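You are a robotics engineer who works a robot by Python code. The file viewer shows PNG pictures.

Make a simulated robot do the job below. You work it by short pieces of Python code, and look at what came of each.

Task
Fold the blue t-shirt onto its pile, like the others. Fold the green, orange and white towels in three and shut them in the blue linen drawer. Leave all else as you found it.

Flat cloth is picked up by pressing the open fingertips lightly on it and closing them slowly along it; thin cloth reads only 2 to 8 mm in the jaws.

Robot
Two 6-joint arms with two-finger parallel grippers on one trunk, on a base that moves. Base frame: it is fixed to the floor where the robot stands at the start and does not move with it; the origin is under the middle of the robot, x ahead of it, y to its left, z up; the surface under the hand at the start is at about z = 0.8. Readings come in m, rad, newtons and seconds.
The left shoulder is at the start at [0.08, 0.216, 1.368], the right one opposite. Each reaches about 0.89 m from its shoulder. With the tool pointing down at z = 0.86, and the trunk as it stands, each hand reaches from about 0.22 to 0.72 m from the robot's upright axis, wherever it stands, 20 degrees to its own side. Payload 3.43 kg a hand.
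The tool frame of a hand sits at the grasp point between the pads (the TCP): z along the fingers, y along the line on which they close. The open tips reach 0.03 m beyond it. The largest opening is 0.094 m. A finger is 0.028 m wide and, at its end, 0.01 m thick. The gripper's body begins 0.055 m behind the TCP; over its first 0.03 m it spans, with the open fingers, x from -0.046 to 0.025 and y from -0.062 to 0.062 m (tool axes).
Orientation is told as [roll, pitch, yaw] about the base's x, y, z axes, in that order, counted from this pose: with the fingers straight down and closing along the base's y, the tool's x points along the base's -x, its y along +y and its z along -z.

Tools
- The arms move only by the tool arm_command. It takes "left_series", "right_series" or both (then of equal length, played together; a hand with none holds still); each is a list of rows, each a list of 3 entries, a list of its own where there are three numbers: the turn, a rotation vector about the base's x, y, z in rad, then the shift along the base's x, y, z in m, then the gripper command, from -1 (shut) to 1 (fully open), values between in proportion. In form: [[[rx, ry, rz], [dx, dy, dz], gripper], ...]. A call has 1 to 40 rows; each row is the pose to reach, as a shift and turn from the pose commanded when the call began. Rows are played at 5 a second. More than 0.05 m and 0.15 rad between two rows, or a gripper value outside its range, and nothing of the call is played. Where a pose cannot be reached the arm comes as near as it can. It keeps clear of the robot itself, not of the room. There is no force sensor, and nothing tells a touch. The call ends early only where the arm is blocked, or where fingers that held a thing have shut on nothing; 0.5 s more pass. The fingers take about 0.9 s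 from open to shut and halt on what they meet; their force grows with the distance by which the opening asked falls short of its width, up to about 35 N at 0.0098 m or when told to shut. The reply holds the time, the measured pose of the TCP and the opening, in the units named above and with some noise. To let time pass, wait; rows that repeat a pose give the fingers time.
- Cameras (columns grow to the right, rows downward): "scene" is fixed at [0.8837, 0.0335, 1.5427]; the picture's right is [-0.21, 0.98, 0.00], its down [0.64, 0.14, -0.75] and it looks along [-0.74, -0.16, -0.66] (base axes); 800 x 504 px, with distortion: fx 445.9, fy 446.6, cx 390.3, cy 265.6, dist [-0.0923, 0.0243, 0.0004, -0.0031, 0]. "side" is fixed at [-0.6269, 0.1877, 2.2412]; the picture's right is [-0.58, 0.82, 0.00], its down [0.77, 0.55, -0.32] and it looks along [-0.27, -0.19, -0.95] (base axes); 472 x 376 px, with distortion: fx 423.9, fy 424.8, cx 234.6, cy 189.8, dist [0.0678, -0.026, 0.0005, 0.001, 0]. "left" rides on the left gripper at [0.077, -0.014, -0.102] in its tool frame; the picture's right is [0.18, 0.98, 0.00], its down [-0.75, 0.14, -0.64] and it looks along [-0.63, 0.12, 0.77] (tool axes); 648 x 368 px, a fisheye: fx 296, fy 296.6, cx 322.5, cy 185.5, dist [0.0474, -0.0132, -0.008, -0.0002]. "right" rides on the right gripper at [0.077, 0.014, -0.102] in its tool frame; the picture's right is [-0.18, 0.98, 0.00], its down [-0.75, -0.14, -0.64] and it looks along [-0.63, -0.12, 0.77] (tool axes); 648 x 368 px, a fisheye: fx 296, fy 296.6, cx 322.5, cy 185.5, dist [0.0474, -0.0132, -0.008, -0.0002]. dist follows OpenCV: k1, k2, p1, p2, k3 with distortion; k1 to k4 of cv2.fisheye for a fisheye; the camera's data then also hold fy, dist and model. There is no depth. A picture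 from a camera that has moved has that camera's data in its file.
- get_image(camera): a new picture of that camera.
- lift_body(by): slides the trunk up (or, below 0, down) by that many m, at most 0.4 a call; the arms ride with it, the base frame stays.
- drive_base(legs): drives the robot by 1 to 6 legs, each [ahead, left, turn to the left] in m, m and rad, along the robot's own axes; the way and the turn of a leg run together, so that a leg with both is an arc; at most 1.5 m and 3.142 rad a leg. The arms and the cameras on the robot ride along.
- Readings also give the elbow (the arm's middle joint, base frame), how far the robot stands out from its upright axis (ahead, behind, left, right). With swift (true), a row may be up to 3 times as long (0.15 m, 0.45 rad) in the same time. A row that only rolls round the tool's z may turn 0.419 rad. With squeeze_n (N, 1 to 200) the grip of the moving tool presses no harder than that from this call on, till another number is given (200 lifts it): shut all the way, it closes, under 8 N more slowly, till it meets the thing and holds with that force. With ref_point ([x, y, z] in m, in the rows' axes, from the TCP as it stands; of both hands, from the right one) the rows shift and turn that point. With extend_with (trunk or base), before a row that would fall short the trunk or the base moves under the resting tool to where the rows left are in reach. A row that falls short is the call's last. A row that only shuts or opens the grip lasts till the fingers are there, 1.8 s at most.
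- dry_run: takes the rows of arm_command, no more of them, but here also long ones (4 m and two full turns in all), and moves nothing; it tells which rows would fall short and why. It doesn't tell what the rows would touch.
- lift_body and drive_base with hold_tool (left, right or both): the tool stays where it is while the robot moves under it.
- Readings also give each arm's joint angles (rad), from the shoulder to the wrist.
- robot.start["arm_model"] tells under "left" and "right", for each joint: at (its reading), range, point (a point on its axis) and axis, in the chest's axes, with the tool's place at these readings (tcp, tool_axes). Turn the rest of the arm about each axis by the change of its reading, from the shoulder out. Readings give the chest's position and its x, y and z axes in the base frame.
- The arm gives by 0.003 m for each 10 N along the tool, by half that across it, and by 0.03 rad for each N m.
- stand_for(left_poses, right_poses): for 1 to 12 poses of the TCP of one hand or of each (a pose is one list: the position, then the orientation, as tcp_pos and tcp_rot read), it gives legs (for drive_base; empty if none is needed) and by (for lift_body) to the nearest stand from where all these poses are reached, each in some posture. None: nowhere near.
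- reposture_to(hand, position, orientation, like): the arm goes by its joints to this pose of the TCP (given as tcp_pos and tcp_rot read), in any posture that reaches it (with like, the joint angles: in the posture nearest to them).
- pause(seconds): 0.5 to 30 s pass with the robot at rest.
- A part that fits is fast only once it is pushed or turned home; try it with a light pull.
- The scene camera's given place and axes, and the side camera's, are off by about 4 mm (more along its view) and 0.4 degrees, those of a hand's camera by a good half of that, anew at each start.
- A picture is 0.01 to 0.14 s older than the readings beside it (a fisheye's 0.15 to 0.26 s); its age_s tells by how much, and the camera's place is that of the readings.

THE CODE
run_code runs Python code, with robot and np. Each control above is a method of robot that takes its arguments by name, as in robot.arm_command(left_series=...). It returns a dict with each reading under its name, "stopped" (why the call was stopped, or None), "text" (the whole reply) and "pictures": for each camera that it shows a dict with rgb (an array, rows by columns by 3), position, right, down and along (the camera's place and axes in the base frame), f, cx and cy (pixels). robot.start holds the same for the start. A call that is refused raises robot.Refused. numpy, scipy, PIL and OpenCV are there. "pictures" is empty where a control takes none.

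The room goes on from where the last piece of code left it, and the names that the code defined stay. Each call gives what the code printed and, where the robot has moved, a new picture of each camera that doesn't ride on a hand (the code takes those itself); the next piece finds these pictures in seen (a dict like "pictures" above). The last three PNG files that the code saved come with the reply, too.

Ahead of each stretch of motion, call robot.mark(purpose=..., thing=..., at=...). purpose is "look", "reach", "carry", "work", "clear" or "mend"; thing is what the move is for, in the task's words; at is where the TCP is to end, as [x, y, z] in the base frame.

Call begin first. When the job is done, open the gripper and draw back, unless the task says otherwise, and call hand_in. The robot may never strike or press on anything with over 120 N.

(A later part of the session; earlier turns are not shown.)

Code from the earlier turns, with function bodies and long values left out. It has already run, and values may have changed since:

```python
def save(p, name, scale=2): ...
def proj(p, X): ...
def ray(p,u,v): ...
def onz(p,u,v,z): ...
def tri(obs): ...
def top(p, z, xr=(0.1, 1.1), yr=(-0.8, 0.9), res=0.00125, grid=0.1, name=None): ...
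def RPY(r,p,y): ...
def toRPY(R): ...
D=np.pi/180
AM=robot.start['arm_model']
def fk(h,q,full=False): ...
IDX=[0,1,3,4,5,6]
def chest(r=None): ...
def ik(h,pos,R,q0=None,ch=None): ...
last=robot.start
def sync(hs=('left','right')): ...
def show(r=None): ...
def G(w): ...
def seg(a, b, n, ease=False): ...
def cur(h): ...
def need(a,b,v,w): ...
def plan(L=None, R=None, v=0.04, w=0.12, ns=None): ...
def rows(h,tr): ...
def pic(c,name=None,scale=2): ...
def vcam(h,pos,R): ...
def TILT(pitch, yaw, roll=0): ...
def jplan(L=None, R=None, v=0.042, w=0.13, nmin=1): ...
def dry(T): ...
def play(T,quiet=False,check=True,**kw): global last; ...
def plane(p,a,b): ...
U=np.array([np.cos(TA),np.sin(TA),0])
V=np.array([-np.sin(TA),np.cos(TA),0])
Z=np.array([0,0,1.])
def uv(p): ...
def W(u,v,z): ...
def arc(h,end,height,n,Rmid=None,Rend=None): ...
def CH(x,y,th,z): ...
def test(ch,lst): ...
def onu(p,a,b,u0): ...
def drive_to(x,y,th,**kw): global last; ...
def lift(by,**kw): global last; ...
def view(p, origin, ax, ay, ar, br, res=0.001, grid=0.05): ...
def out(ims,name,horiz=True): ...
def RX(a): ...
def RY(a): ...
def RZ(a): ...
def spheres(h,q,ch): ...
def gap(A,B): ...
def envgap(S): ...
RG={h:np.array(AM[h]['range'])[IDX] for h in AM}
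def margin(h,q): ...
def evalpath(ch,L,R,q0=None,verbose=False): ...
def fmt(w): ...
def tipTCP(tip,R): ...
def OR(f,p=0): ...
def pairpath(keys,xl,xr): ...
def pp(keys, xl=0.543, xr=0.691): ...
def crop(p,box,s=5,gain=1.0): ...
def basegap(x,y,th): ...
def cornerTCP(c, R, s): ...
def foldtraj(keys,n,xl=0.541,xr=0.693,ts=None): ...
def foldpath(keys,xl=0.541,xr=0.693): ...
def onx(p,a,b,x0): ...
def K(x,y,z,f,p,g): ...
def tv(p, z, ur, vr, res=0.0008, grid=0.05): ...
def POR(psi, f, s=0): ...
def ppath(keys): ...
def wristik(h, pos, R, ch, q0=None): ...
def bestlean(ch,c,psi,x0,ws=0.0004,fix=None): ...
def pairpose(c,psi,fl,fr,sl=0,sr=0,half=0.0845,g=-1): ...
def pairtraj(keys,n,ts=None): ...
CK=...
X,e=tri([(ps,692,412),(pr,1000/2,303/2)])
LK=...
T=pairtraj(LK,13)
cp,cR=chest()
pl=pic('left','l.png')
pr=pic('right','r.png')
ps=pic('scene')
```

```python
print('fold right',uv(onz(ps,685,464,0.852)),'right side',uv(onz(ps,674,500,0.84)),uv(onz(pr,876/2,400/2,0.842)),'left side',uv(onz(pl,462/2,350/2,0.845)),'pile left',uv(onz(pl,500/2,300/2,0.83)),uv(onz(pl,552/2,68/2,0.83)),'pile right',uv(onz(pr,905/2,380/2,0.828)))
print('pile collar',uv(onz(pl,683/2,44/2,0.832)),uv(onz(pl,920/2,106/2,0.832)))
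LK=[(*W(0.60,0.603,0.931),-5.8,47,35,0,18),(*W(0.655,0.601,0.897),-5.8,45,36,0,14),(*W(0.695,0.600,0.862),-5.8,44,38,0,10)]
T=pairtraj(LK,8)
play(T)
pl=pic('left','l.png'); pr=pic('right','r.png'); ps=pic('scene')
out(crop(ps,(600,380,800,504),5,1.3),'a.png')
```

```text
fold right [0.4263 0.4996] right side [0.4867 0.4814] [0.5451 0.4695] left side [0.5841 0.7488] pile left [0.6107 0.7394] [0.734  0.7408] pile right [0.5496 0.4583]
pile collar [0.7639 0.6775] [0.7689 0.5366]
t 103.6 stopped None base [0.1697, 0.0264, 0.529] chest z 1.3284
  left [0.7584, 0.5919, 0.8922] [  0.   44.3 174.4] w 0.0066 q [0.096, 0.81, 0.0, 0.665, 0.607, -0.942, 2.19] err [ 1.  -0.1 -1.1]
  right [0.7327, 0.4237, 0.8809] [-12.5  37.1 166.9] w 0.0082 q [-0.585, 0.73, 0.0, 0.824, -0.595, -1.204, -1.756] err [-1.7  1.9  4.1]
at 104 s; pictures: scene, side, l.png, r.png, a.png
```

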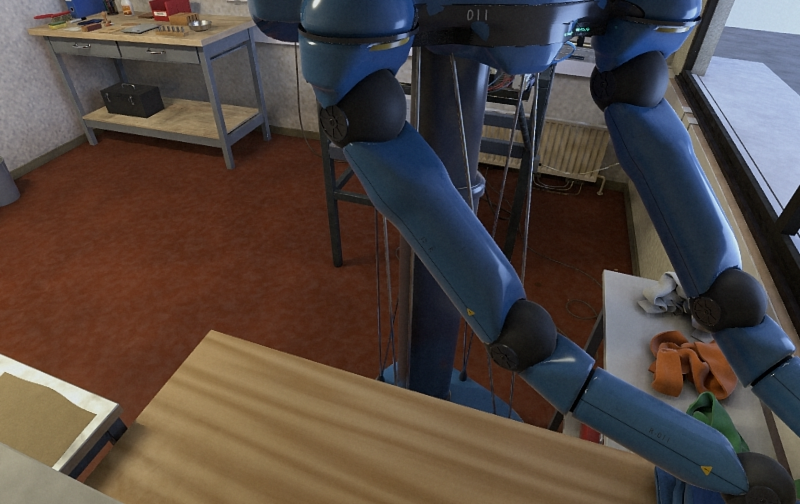

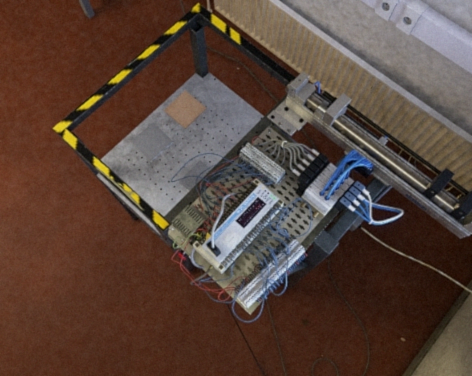

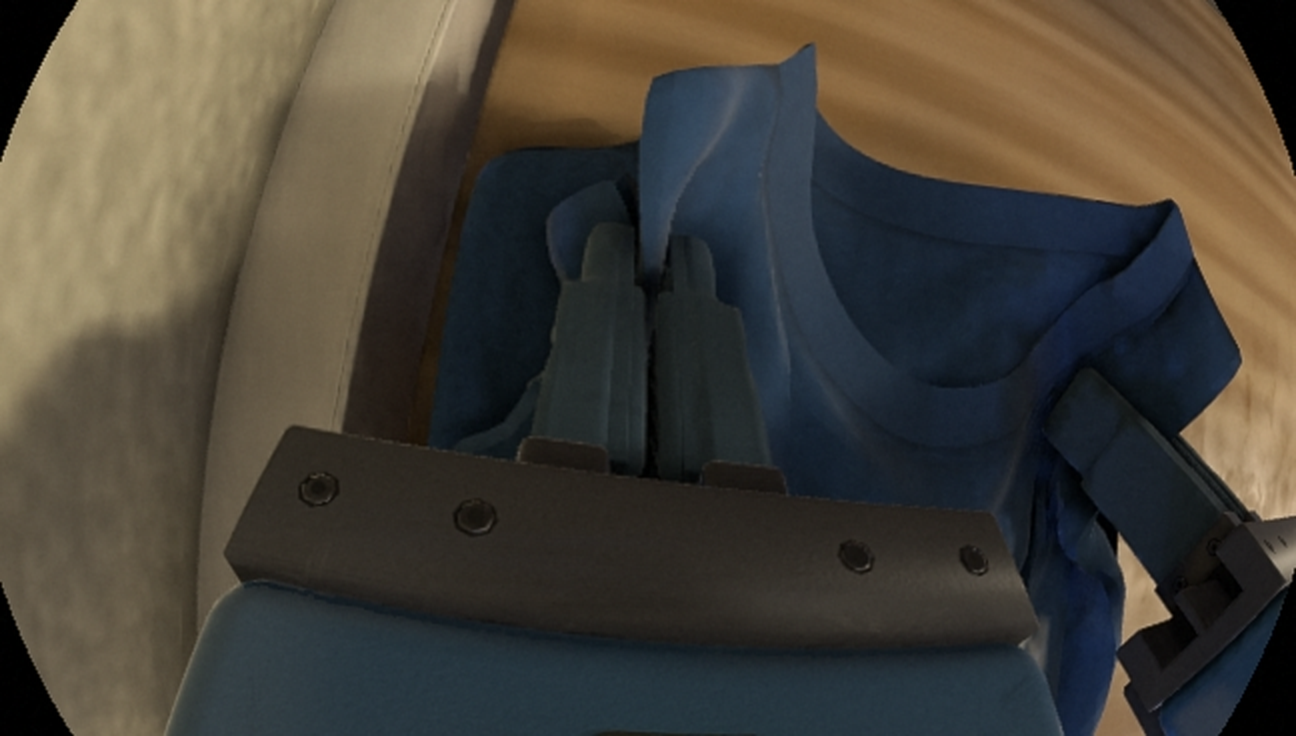

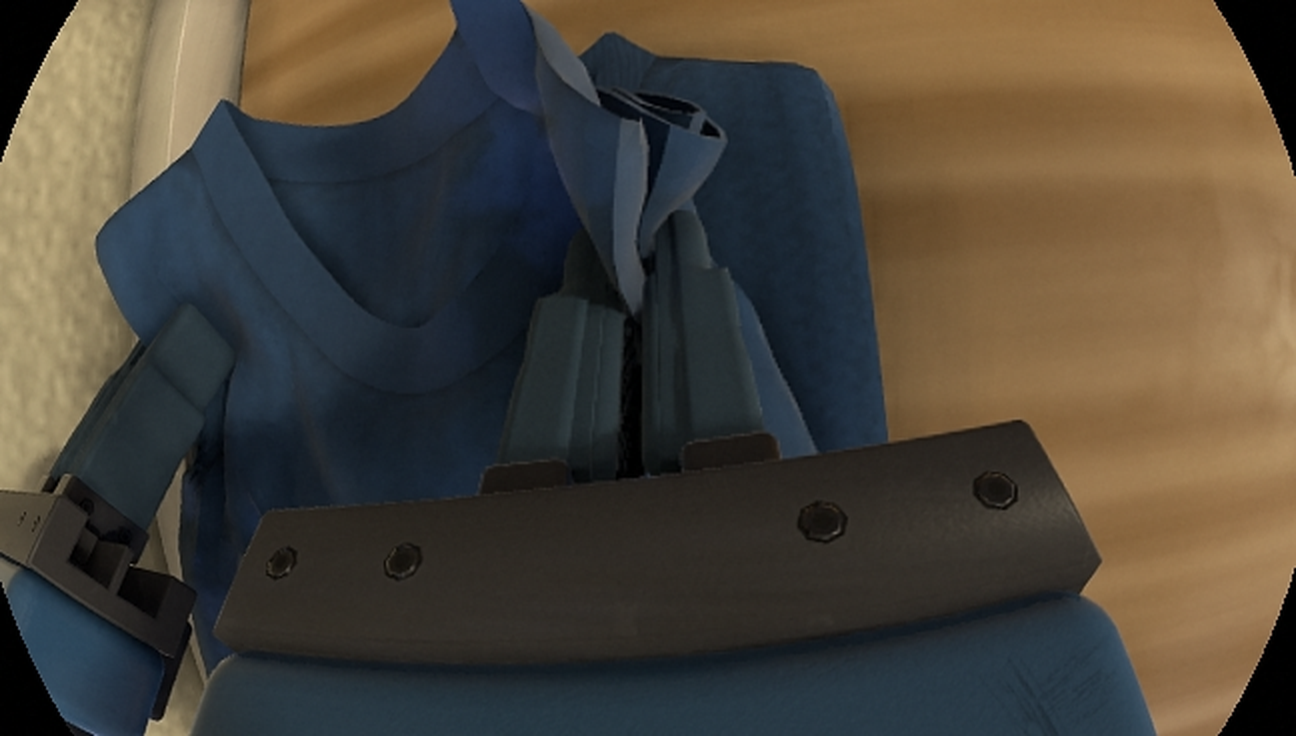

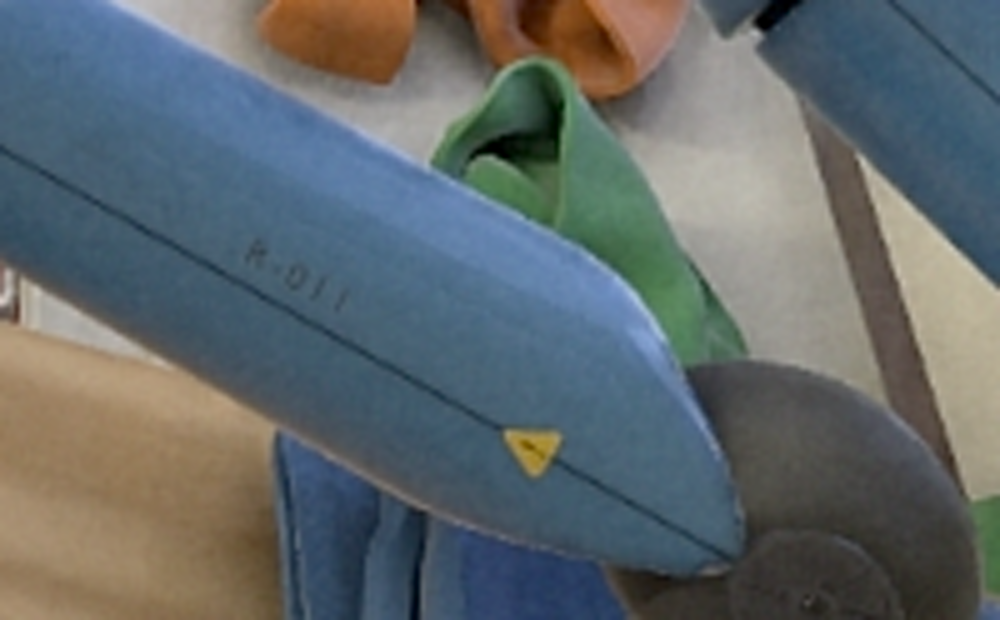

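```python
c=W(0.695,0.600,0.862)
a0,b0=pairpose(c,-5.8*D,44,38,0,10)
a1,_=pairpose(c-Z*0.010,-5.8*D,44,38,0,10,half=0.086)
_,b1=pairpose(c+Z*0.002,-5.8*D,44,38,0,6,half=0.086)
a2,_=pairpose(c-Z*0.012,-5.8*D,44,38,-2,10,half=0.109,g=G(0.054))
_,b2=pairpose(c+Z*0.001,-5.8*D,44,38,0,3,half=0.109,g=G(0.054))
a3,_=pairpose(c+Z*0.05-U*0.01,-5.8*D,42,38,0,10,half=0.105,g=G(0.054))
_,b3=pairpose(c+Z*0.06-U*0.01,-5.8*D,44,38,0,8,half=0.112,g=G(0.054))
a4,b4=pairpose(c+Z*0.17-U*0.08-V*0.02,-5.8*D,45,38,0,12,half=0.11,g=G(0.054))
T=plan(L=[a1,a2,a3,a4],R=[b1,b2,b3,b4],v=[0.01,0.01,0.025,0.04],ns=[1,7,0,0])
print(fmt(evalpath(chest(),T['left'],T['right'])))
robot.mark(purpose='clear',thing='blue t-shirt on its pile',at=a4[0].tolist())
play(T)
pl=pic('left','l.png'); pr=pic('right','r.png'); ps=pic('scene')
out([tv(p,0.85,(0.38,0.84),(0.40,0.80),0.0007) for p in (pl,pr)],'a.png')
```

```text
err 0.006 marg -0.08 gap 0.052 env 0.043 wall
Traceback (most recent call last):
  File "code66", line 14, in <module>
    play(T)
    ~~~~^^^
  File "code7", line 7, in play
    if 'every row is in reach' not in t: raise RuntimeError('not played: '+t)
                                         ^^^^^^^^^^^^^^^^^^^^^^^^^^^^^^^^^^^^
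RuntimeError: not played: left hand would fall short: row 8, 9 (row 8: the arm is stretched; short by 0.004 m and 0.0 rad; another posture of the arm reaches the last pose; with extend_with the robot looks for a place from which the rows are in reach)
at 104 s; pictures: scene, side
```

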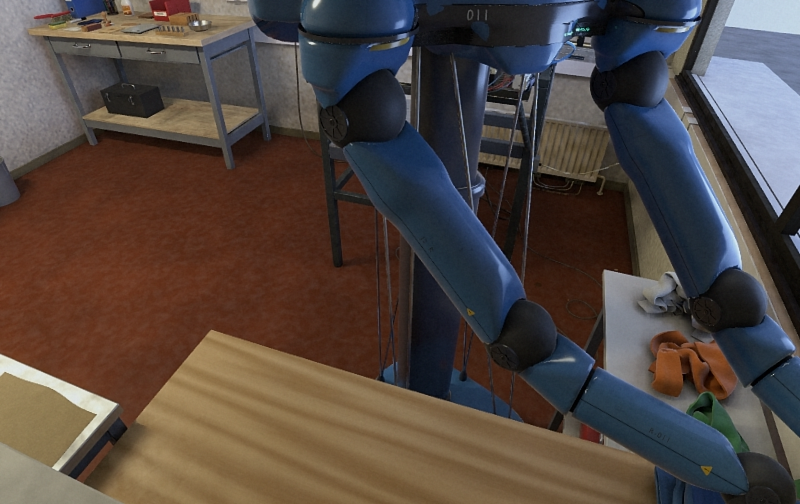

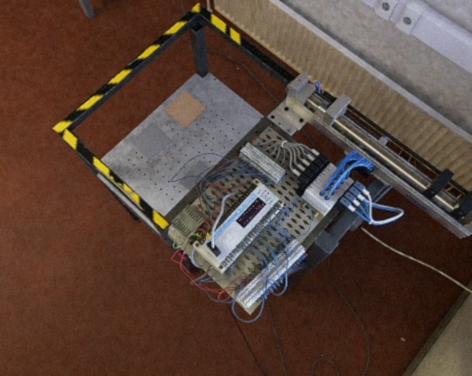

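```python
a1,_=pairpose(c-Z*0.010,-5.8*D,47,38,0,10,half=0.086)
a2,_=pairpose(c-Z*0.012,-5.8*D,51,38,1,10,half=0.109,g=G(0.054))
a3,_=pairpose(c+Z*0.05-U*0.01,-5.8*D,48,38,1,10,half=0.105,g=G(0.054))
T=plan(L=[a1,a2,a3,a4],R=[b1,b2,b3,b4],v=[0.01,0.01,0.025,0.04],ns=[1,7,0,0])
print(fmt(evalpath(chest(),T['left'],T['right'])))
play(T)
pl=pic('left','l.png'); pr=pic('right','r.png'); ps=pic('scene')
out([tv(p,0.85,(0.38,0.84),(0.40,0.80),0.0007) for p in (pl,pr)],'a.png')
```

```text
err 0.000 marg 0.11 gap 0.052 env 0.046 wall
t 108.1 stopped None base [0.1697, 0.0264, 0.529] chest z 1.3284
  left [0.6785, 0.6075, 1.0623] [ -0.2  45.1 174. ] w 0.0538 q [0.209, 0.681, 0.0, 1.45, 0.553, -1.543, 2.457] err [ 1.  -0.3 -0.8]
  right [0.6503, 0.3863, 1.0456] [-14.9  36.6 165.2] w 0.0534 q [-0.695, 0.597, 0.0, 1.599, -0.599, -1.775, -1.998] err [ 0.5 -0.  -1.1]
at 108 s; pictures: scene, side, l.png, r.png, a.png
```

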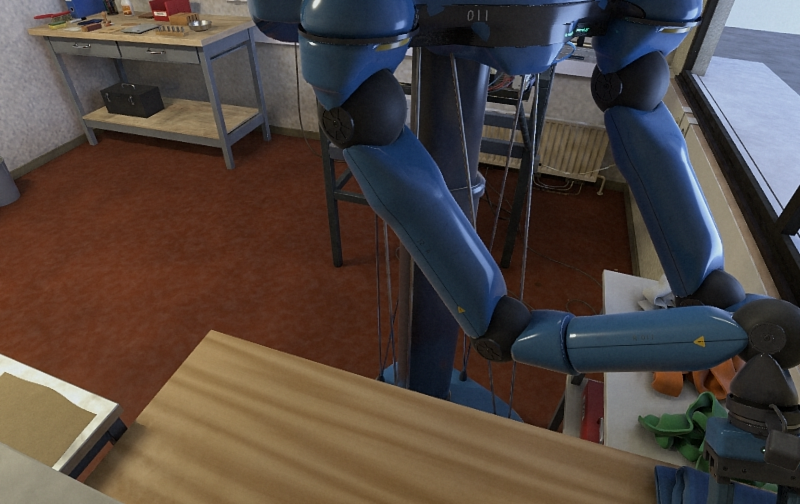

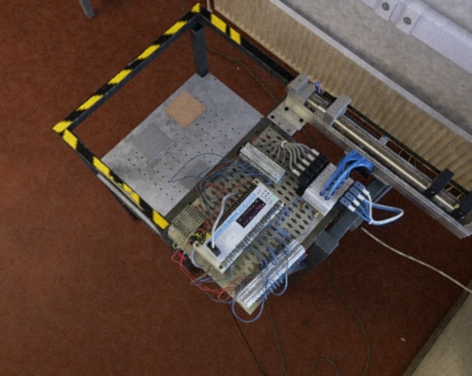

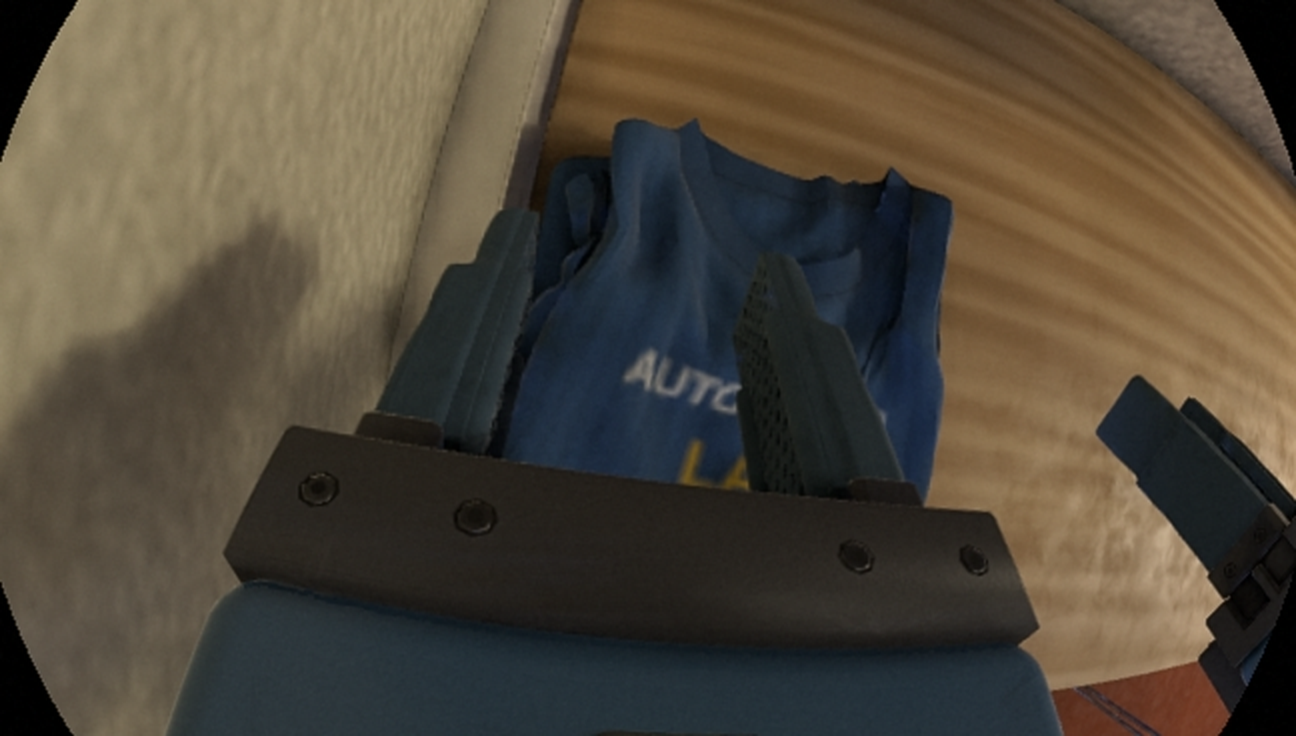

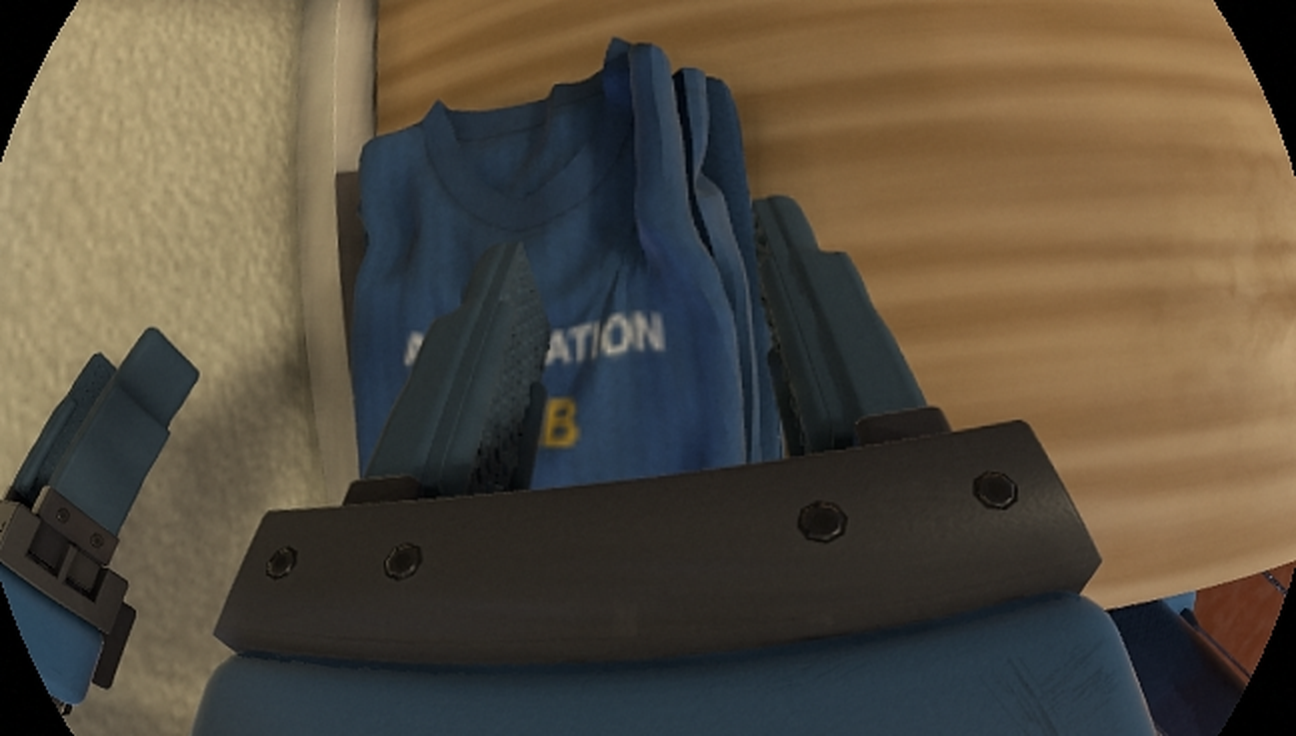

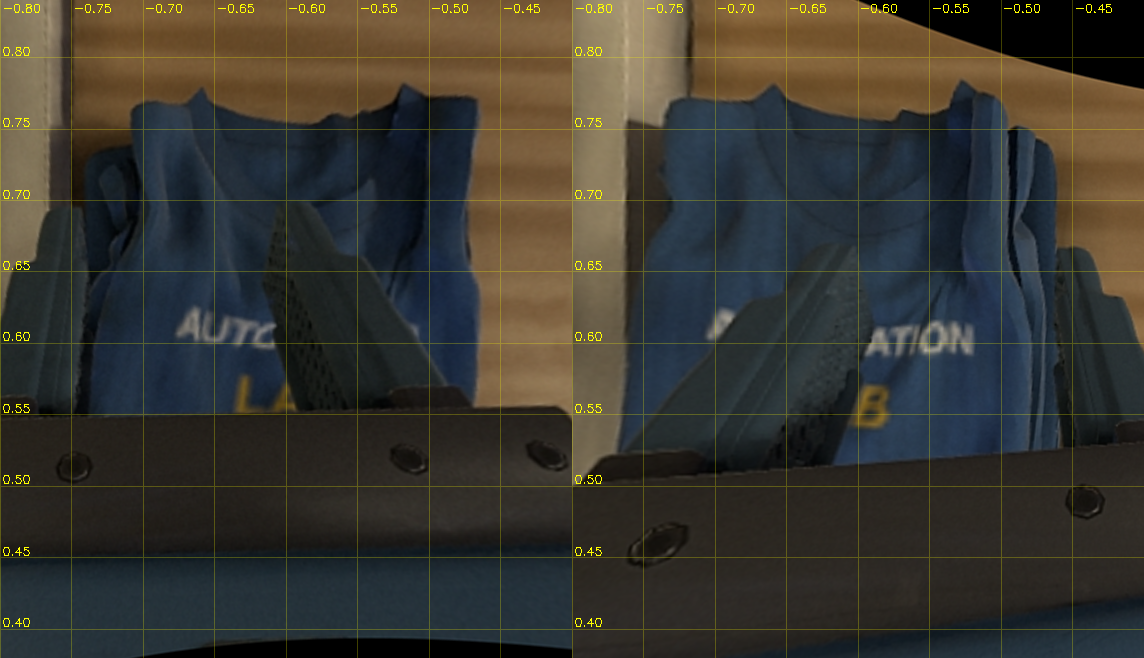

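```python
def triu(obs):
    X,e=tri(obs); return np.r_[uv(X),round(X[2],4)],np.round(np.array(e).ravel(),1)
h2=lambda p,a,b:(p,a/2,b/2)
print('left collar tip',triu([h2(pl,696,119),h2(pr,439,101)]))
print('right collar tip',triu([h2(pl,891,168),h2(pr,614,38)]))
print('left shoulder',triu([h2(pl,617,126),h2(pr,366,143)]))
print('right shoulder',triu([h2(pl,950,201),h2(pr,660,47)]))
print('A',triu([h2(pl,625,381),h2(pr,406,362)]))
print('neck front',triu([h2(pl,825,179),h2(pr,553,86)]))
out([crop(pl,(250,40,490,260),3,1.8),crop(pr,(160,10,400,230),3,1.8)],'a.png')
```

```text
left collar tip (array([0.7796, 0.658 , 0.8485]), array([ 0.1, -0.4,  0.1,  0.4]))
right collar tip (array([0.7754, 0.5231, 0.8607]), array([ 0.2, -0.7,  0.2,  0.8]))
left shoulder (array([0.7546, 0.7068, 0.8696]), array([ 0.6, -2.9,  0.9,  2.4]))
right shoulder (array([0.7498, 0.4912, 0.8846]), array([-0.1,  0.2, -0.1, -0.2]))
A (array([0.6026, 0.678 , 0.8795]), array([ 0. , -0.7,  0.1,  0.6]))
neck front (array([0.7581, 0.568 , 0.8532]), array([ 0.3, -1.5,  0.5,  1.5]))
at 108 s; pictures: a.png
```

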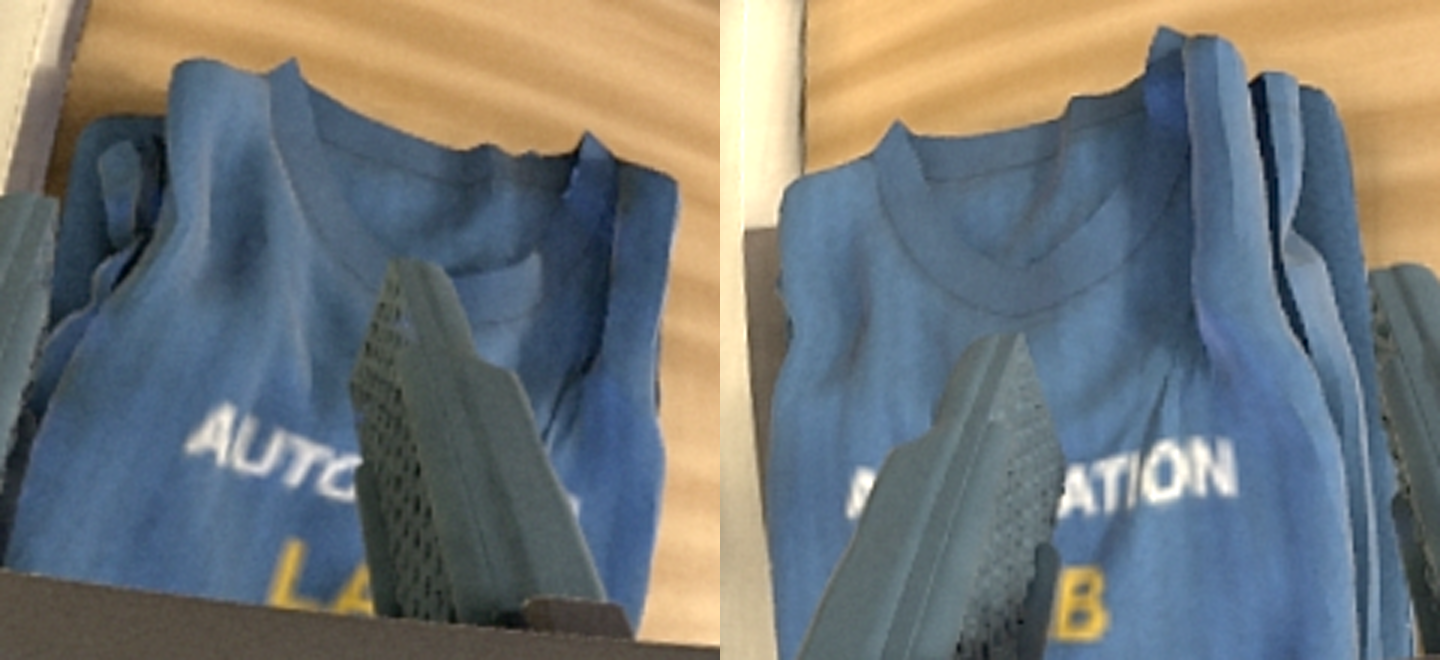

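```python
def sm(u,vl,vr,z,fl=50,fr=40,sl=2,sr=8,g=G(0.012)):
    o=[]
    for v,f,s in ((vl,fl,sl),(vr,fr,sr)):
        Rm=POR(-5.8*D,f,s); o.append((cornerTCP(W(u,v,z),Rm,-1),Rm,g))
    return o
ks=[sm(0.70,0.682,0.522,0.91),sm(0.712,0.686,0.518,0.882),sm(0.712,0.708,0.494,0.853),sm(0.712,0.724,0.478,0.846),sm(0.705,0.724,0.478,0.90),sm(0.63,0.69,0.49,1.02,45,38,0,12)]
T=plan(L=[k[0] for k in ks],R=[k[1] for k in ks],v=[0.04,0.02,0.012,0.007,0.025,0.04])
print(fmt(evalpath(chest(),T['left'][::2],T['right'][::2])),dry(T))
robot.mark(purpose='work',thing='blue t-shirt: smooth its shoulders flat',at=ks[3][0][0].tolist())
play(T)
pl=pic('left'); pr=pic('right')
out([tv(p,0.86,(0.44,0.84),(0.40,0.80),0.0007) for p in (pl,pr)],'a.png')
out([crop(pl,(220,20,520,260),2.4,1.8),crop(pr,(130,0,430,240),2.4,1.8)],'b.png')
```

```text
err 0.019 marg -0.08 gap 0.048 env 0.034 wall left hand would fall short: row 10, 11, 12, 13, 14, 15 (row 10: the arm is stretched; short by 0.011 m and 0.0 rad; another posture of the arm reaches the last pose; with extend_with the robot looks for a place from which the rows are in reach)
Traceback (most recent call last):
  File "code69", line 11, in <module>
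    play(T)
    ~~~~^^^
  File "code7", line 7, in play
    if 'every row is in reach' not in t: raise RuntimeError('not played: '+t)
                                         ^^^^^^^^^^^^^^^^^^^^^^^^^^^^^^^^^^^^
RuntimeError: not played: left hand would fall short: row 10, 11, 12, 13, 14, 15 (row 10: the arm is stretched; short by 0.011 m and 0.0 rad; another posture of the arm reaches the last pose; with extend_with the robot looks for a place from which the rows are in reach)
at 108 s; pictures: scene, side
```

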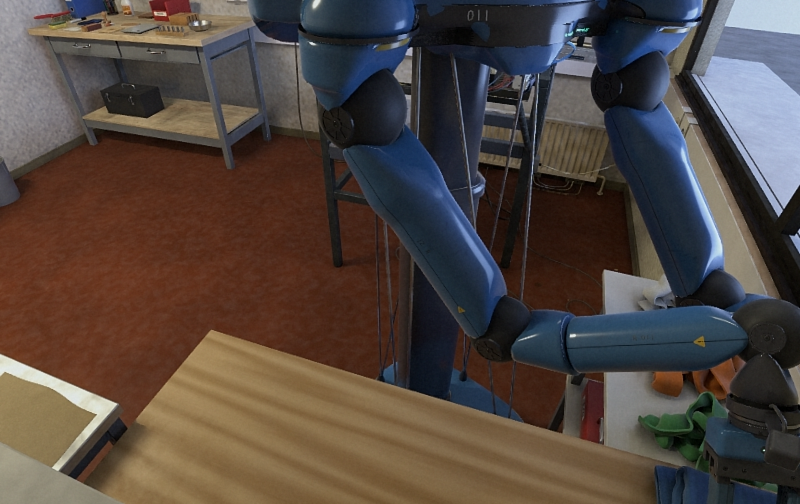

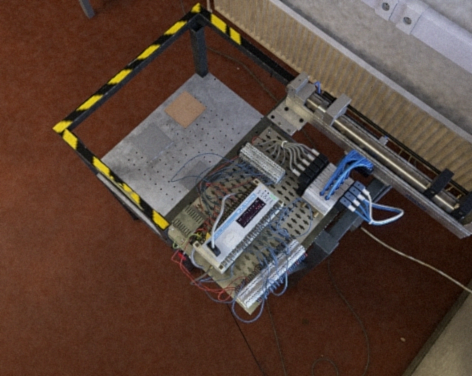

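```python
kw=dict(fl=48,sl=18)
ks=[sm(0.70,0.680,0.522,0.91,**kw),sm(0.710,0.684,0.518,0.882,**kw),sm(0.710,0.706,0.494,0.856,**kw),sm(0.710,0.722,0.478,0.848,**kw),sm(0.705,0.722,0.478,0.90,**kw),sm(0.63,0.69,0.49,1.02,45,38,0,12)]
T=plan(L=[k[0] for k in ks],R=[k[1] for k in ks],v=[0.04,0.02,0.012,0.007,0.025,0.04])
print(fmt(evalpath(chest(),T['left'][::2],T['right'][::2])),dry(T))
play(T)
pl=pic('left'); pr=pic('right')
out([tv(p,0.86,(0.44,0.84),(0.40,0.80),0.0007) for p in (pl,pr)],'a.png')
out([crop(pl,(220,20,520,260),2.4,1.8),crop(pr,(130,0,430,240),2.4,1.8)],'b.png')
```

```text
err 0.000 marg 0.23 gap 0.029 env 0.048 pile every row is in reach
t 112.5 stopped None base [0.1697, 0.0264, 0.529] chest z 1.3284
  left [0.7026, 0.6046, 1.0498] [ -0.4  45.  174.2] w 0.0121 q [0.175, 0.709, 0.0, 1.358, 0.532, -1.47, 2.45] err [ 0.8 -0.3 -1.3]
  right [0.6799, 0.3996, 1.0503] [-15.   36.8 165. ] w 0.0117 q [-0.653, 0.66, 0.0, 1.496, -0.579, -1.723, -2.005] err [ 0.5  0.1 -1.3]
at 113 s; pictures: scene, side, a.png, b.png
```

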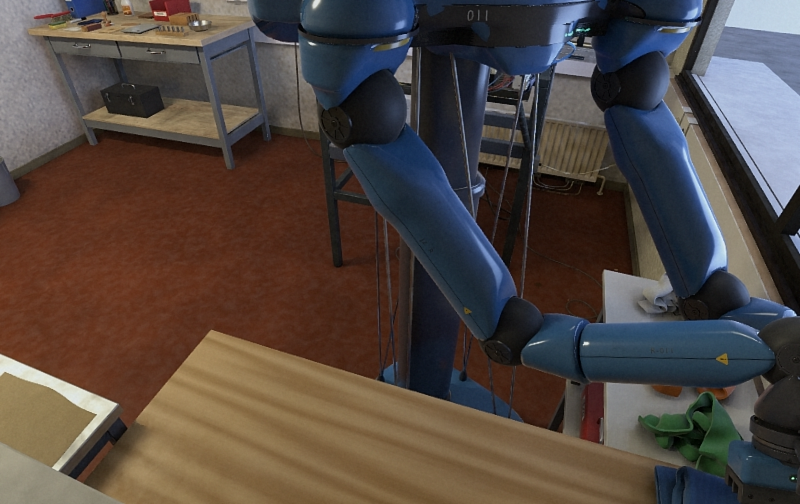

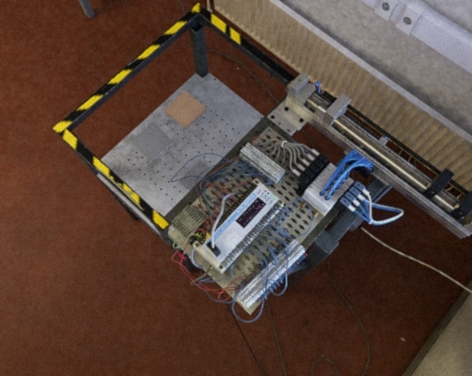

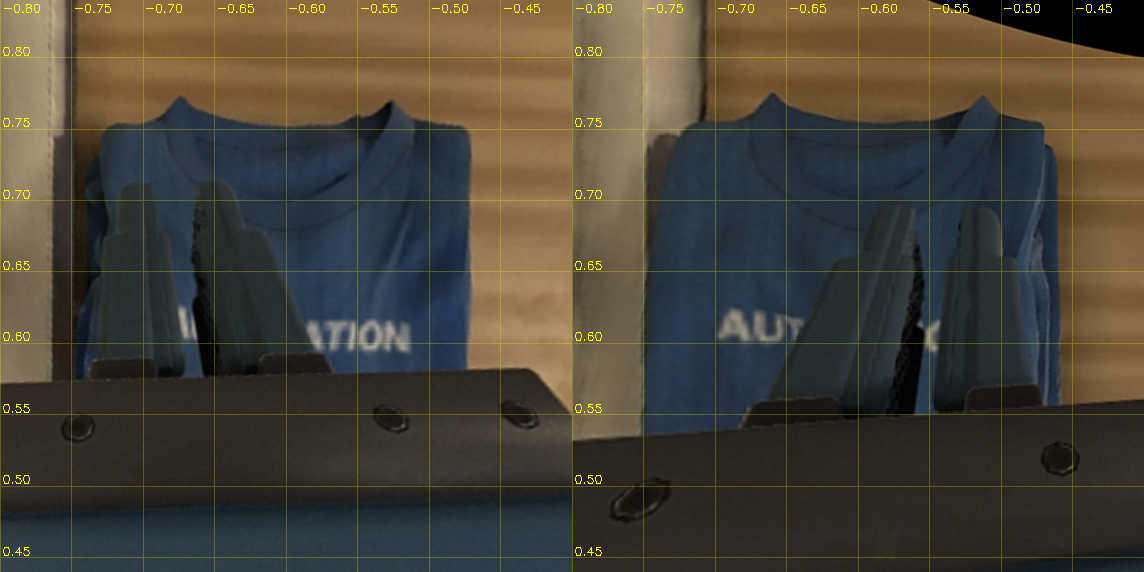

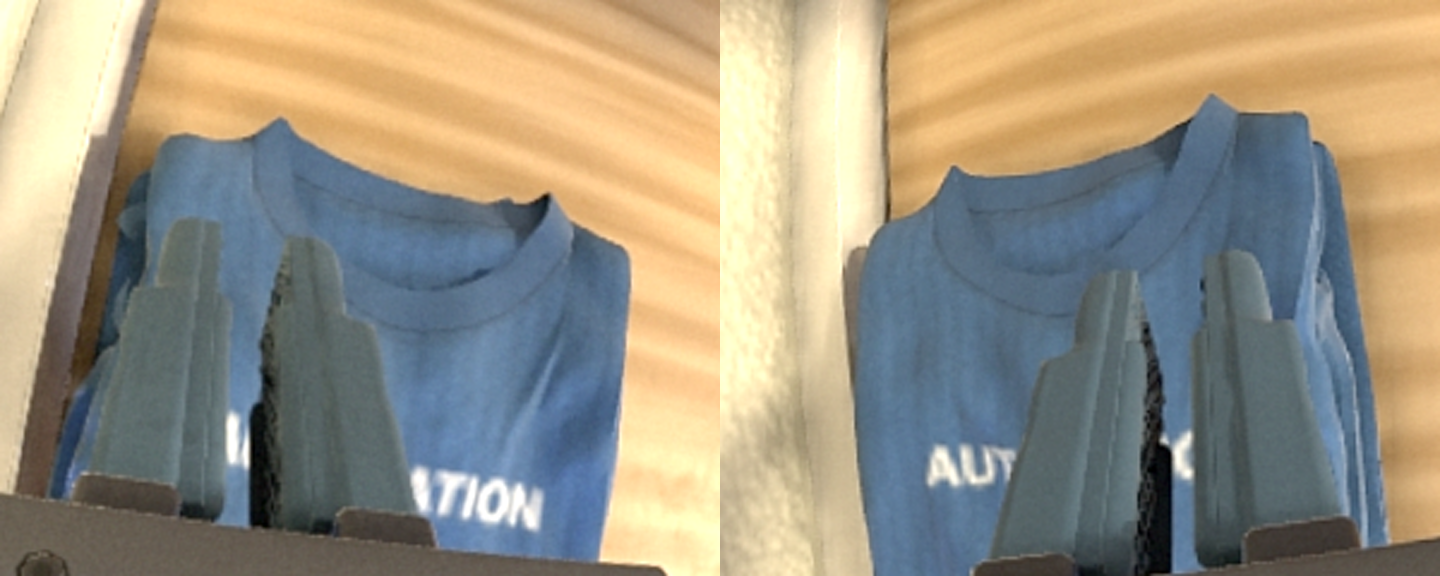

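```python
Rl=POR(-5.8*D,28,0); Rr=POR(10*D,18,35)
T=jplan(L=(W(0.33,0.62,1.04),Rl,G(0.06)),R=(W(0.42,0.36,1.03),Rr,G(0.06)),v=0.035)
print(len(T['left']),fmt(evalpath(chest(),T['left'],T['right'])),dry(T))
robot.mark(purpose='reach',thing='green towel',at=W(0.33,0.62,1.04).tolist())
play(T)
pl=pic('left','l.png'); pr=pic('right','r.png'); ps=pic('scene')
```

```text
jplan: no ik left [ 0.55  0.22  0.    2.19  0.56 -2.01  2.33] 0.031078444713238864
Traceback (most recent call last):
  File "code71", line 4, in <module>
    print(len(T['left']),fmt(evalpath(chest(),T['left'],T['right'])),dry(T))
              ~^^^^^^^^
TypeError: 'NoneType' object is not subscriptable
at 113 s; pictures: none, as the robot has not moved
```

```python
def mk(h):
    m=AM[h]; P=np.array(m['point']); A=np.array(m['axis']); at=np.array(m['at'])
    sh=P[1]; d=np.r_[(P[5]-sh)[:2],0]; az0=np.arctan2(d[1],d[0]); e=d/np.linalg.norm(d)
    up=P[3]-sh; fo=P[5]-P[3]
    l1=np.hypot(up@e,up[2]); a1=np.arctan2(up[2],up@e); l2=np.hypot(fo@e,fo[2]); a2=np.arctan2(fo[2],fo@e)
    return dict(sh=sh,az0=az0,l1=l1,a1=a1,l2=l2,a2=a2,at=at,s1=np.sign(A[0][2]),A=A,Rt=np.array(m['tool_axes']).T,lw=np.linalg.norm(np.array(m['tcp'])-P[5]))
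KM={h:mk(h) for h in ('left','right')}
def rodr(a,t):
    a=a/np.linalg.norm(a); Kx=np.array([[0,-a[2],a[1]],[a[2],0,-a[0]],[-a[1],a[0],0]]); return np.eye(3)+np.sin(t)*Kx+(1-np.cos(t))*Kx@Kx
def sang(a,b,ax): 
    a=a-ax*(a@ax); b=b-ax*(b@ax); return np.arctan2(np.cross(a,b)@ax,a@b)
def wrap(x): return (x+np.pi)%(2*np.pi)-np.pi
def ikc(h,pos,R,ch=None,flip=False):
    # exact solution without limits; returns q and the miss in reach (m)
    k=KM[h]; cp,cR=ch or chest(); p=cR.T@(np.asarray(pos)-cp); Rl=cR.T@R
    w=p-Rl[:,2]*k['lw']-k['sh']; r=np.hypot(w[0],w[1]); d=np.hypot(r,w[2]); l1,l2=k['l1'],k['l2']
    miss=max(0,d-(l1+l2-1e-4)); d=min(max(d,abs(l1-l2)+1e-4),l1+l2-1e-4)
    b1=np.arctan2(w[2],r)-np.arccos((l1*l1+d*d-l2*l2)/(2*l1*d)); bend=np.pi-np.arccos((l1*l1+l2*l2-d*d)/(2*l1*l2))
    q=k['at'].copy(); q[0]+=k['s1']*wrap(np.arctan2(w[1],w[0])-k['az0']); q[1]+=b1-k['a1']; q[3]+=bend-(k['a2']-k['a1'])
    A=k['A']; R3=rodr(A[0],q[0]-k['at'][0])@rodr(A[1],q[1]-k['at'][1])@rodr(A[3],q[3]-k['at'][3])
    M=R3.T@Rl; a5=A[4]/np.linalg.norm(A[4]); z0=k['Rt'][:,2]
    ang=np.arccos(np.clip(-a5@M[:,2],-1,1)); q[5]=ang if flip else -ang
    R6=rodr(A[5],q[5]-k['at'][5]); d5=sang(R6@z0,M[:,2],a5); q[4]=wrap(q[4]+d5)
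    R56=rodr(a5,d5)@R6; a7=A[6]/np.linalg.norm(A[6]); q[6]=wrap(q[6]+sang(k['Rt'][:,0],R56.T@M[:,0],a7))
    return q,miss
for h in ('left','right'):
    print(np.round(ikc(h,last[h+'_tcp_pos'],RPY(*last[h+'_tcp_rot']))[0],3),last[h+'_joint angles'])
def marg(h,q,miss=0):
    m=np.minimum(q[IDX]-RG[h][:,0],RG[h][:,1]-q[IDX]); m[2]=min(m[2],q[3]-0.35)
    inner=q[0]+0.97   # across the chest
    return min(m.min(),inner)-10*miss
cp,cR=chest()
for z in (1.33,1.42,1.50):
    for h,p,Rm in (('left',W(0.33,0.62,1.04),Rl),('right',W(0.42,0.36,1.03),Rr)):
        q,ms=ikc(h,p,Rm,(np.r_[cp[:2],z],cR)); print(z,h,np.round(q,2),round(marg(h,q,ms),2))
```

```text
[ 0.175  0.708  0.     1.355  0.532 -1.469  2.45 ] [0.175, 0.709, 0.0, 1.358, 0.532, -1.47, 2.45]
[-0.653  0.66   0.     1.495 -0.579 -1.42  -1.987] [-0.653, 0.66, 0.0, 1.496, -0.579, -1.723, -2.005]
1.33 left [ 0.54  0.31  0.    2.15  0.56 -2.18  2.36] -0.17
1.33 right [-0.81  0.1   0.    2.33 -0.07 -1.39 -1.89] 0.16
1.42 left [ 0.54  0.16  0.    2.03  0.48 -1.94  2.21] 0.07
1.42 right [-0.81 -0.05  0.    2.17 -0.07 -1.7  -1.89] 0.16
1.5 left [ 0.54  0.08  0.    1.86  0.45 -1.72  2.09] 0.29
1.5 right [-0.81 -0.12  0.    1.98 -0.07 -1.96 -1.79] 0.05
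at 113 s; pictures: none, as the robot has not moved
```

```python
def ikc(h,pos,R,ch=None,flip=False):
    k=KM[h]; cp,cR=ch or chest(); p=cR.T@(np.asarray(pos)-cp); Rl=cR.T@R
    w=p-Rl[:,2]*k['lw']-k['sh']; r=np.hypot(w[0],w[1]); d=np.hypot(r,w[2]); l1,l2=k['l1'],k['l2']
    miss=max(0,d-(l1+l2-1e-4)); d=min(max(d,abs(l1-l2)+1e-4),l1+l2-1e-4)
    b1=np.arctan2(w[2],r)-np.arccos((l1*l1+d*d-l2*l2)/(2*l1*d)); bend=np.pi-np.arccos((l1*l1+l2*l2-d*d)/(2*l1*l2))
    q=k['at'].copy(); q[0]+=k['s1']*wrap(np.arctan2(w[1],w[0])-k['az0']); q[1]+=b1-k['a1']; q[3]+=bend-(k['a2']-k['a1'])
    A=k['A']; R3=rodr(A[0],q[0]-k['at'][0])@rodr(A[1],q[1]-k['at'][1])@rodr(A[3],q[3]-k['at'][3])
    M=R3.T@Rl; a5=A[4]/np.linalg.norm(A[4]); z0=k['Rt'][:,2]; fo=a5*np.sign(a5[0])
    ang=np.arccos(np.clip(fo@M[:,2],-1,1)); q[5]=ang if flip else -ang
    R6=rodr(A[5],q[5]-k['at'][5]); d5=sang(R6@z0,M[:,2],a5); q[4]=wrap(q[4]+d5)
    R56=rodr(a5,d5)@R6; a7=A[6]/np.linalg.norm(A[6]); q[6]=wrap(q[6]+sang(k['Rt'][:,0],R56.T@M[:,0],a7))
    return q,miss
for h in ('left','right'):
    print(np.round(ikc(h,last[h+'_tcp_pos'],RPY(*last[h+'_tcp_rot']))[0],3),last[h+'_joint angles'])
def evalpath(ch,L,R,q0=None,verbose=False):
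    worst=dict(err=0,marg=9,gap=9,env=(9,'')); qs={}
    for a,b in zip(L,R):
        S={}
        for h,x in (('left',a),('right',b)):
            q,e=ikc(h,x[0],x[1],ch); qs[h]=q; S[h]=spheres(h,q,ch)
            worst['err']=max(worst['err'],e); worst['marg']=min(worst['marg'],marg(h,q)); worst['env']=min(worst['env'],envgap(S[h]))
            if verbose: print(h,np.round(x[0],3),np.round(q,2),'%.3f'%e,'%.3f %s'%envgap(S[h]),end=' | ')
        g=gap(S['left'],S['right']); worst['gap']=min(worst['gap'],g)
        if verbose: print('gap %.3f'%g)
    worst['q']=qs
    return worst
def ev(T,k=1):
    n=len(next(iter(T.values()))); f=lambda h:(T[h] if h in T else [cur(h)]*n)[::-1][::k][::-1]
    return '%d rows '%n+fmt(evalpath(chest(),f('left'),f('right')))
robot.mark(purpose='reach',thing='green towel',at=W(0.33,0.62,1.04).tolist())
lift(0.13)
Rl=POR(-5.8*D,28,0); Rr=POR(10*D,22,38)
T=jplan(L=(W(0.33,0.62,1.04),Rl,G(0.06)),R=(W(0.42,0.36,1.06),Rr,G(0.06)),v=0.035)
print(ev(T),dry(T))
La=pic('left'); Ra=pic('right')
out([tv(p,0.865,(0.36,0.84),(0.40,0.80),0.0007) for p in (La,Ra)],'a.png')
```

```text
[ 0.175  0.708  0.     1.355  0.532 -1.469  2.45 ] [0.175, 0.709, 0.0, 1.358, 0.532, -1.47, 2.45]
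[-0.653  0.66   0.     1.495 -0.579 -1.722 -2.004] [-0.653, 0.66, 0.0, 1.496, -0.579, -1.723, -2.005]
t 114.6 stopped None base [0.1697, 0.0264, 0.529] chest z 1.4578
  left [0.7028, 0.6042, 1.1798] [ -0.3  45.  174.2] w 0.0121 q [0.175, 0.71, 0.0, 1.356, 0.532, -1.471, 2.45] err [0. 0. 0.]
  right [0.68, 0.3989, 1.1804] [-15.   36.8 165. ] w 0.0117 q [-0.653, 0.66, 0.0, 1.499, -0.579, -1.724, -2.007] err [0. 0. 0.]
11 rows err 0.000 marg 0.13 gap 0.103 env 0.061 wall every row is in reach
at 115 s; pictures: scene, side, a.png
```

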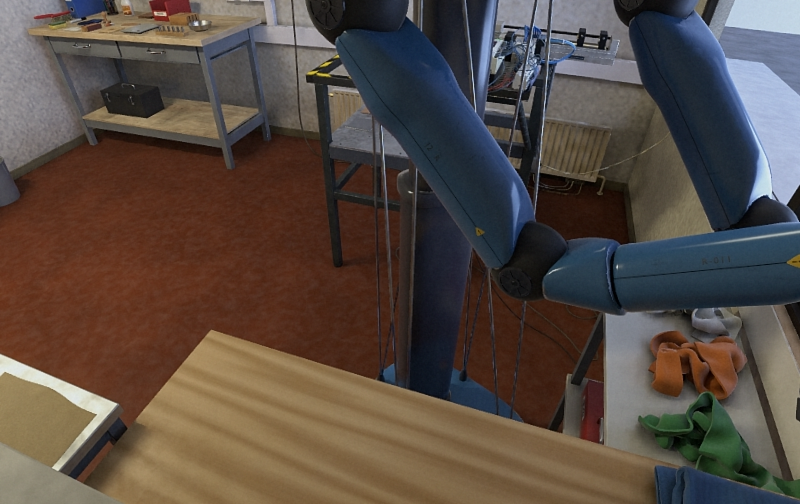

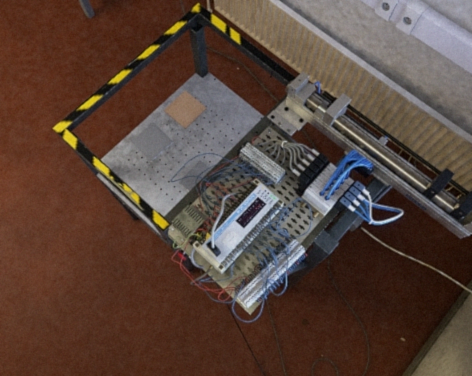

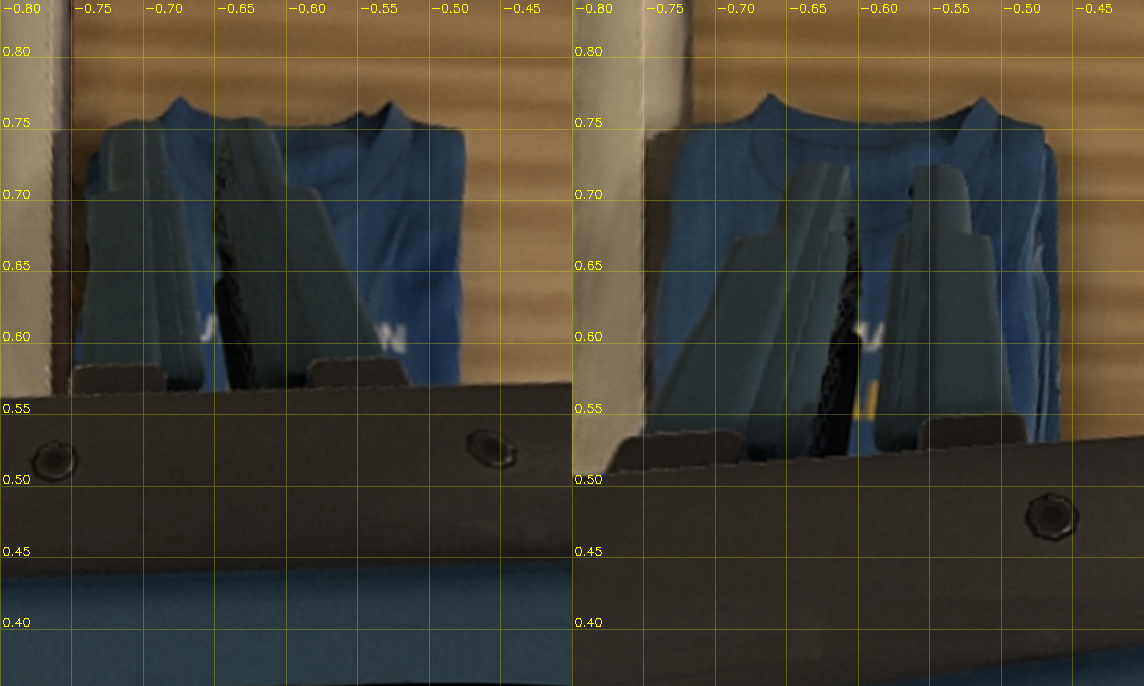

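```python
play(T)
pl=pic('left','l.png'); pr=pic('right','r.png'); ps=pic('scene')
out(crop(ps,(600,250,800,504),4,1.3),'a.png')
```

```text
t 117.4 stopped None base [0.1697, 0.0263, 0.529] chest z 1.4579
  left [0.4059, 0.5724, 1.0402] [  0.2  28.  174.3] w 0.0601 q [0.541, 0.112, 0.0, 1.958, 0.466, -1.838, 2.15] err [-0.7 -0.3  0.2]
  right [0.4622, 0.3036, 1.0607] [-40.1  17.3 176.2] w 0.0597 q [-0.843, -0.099, 0.0, 2.161, -0.145, -1.321, -1.834] err [-0.4  0.3  0.7]
at 117 s; pictures: scene, side, l.png, r.png, a.png
```

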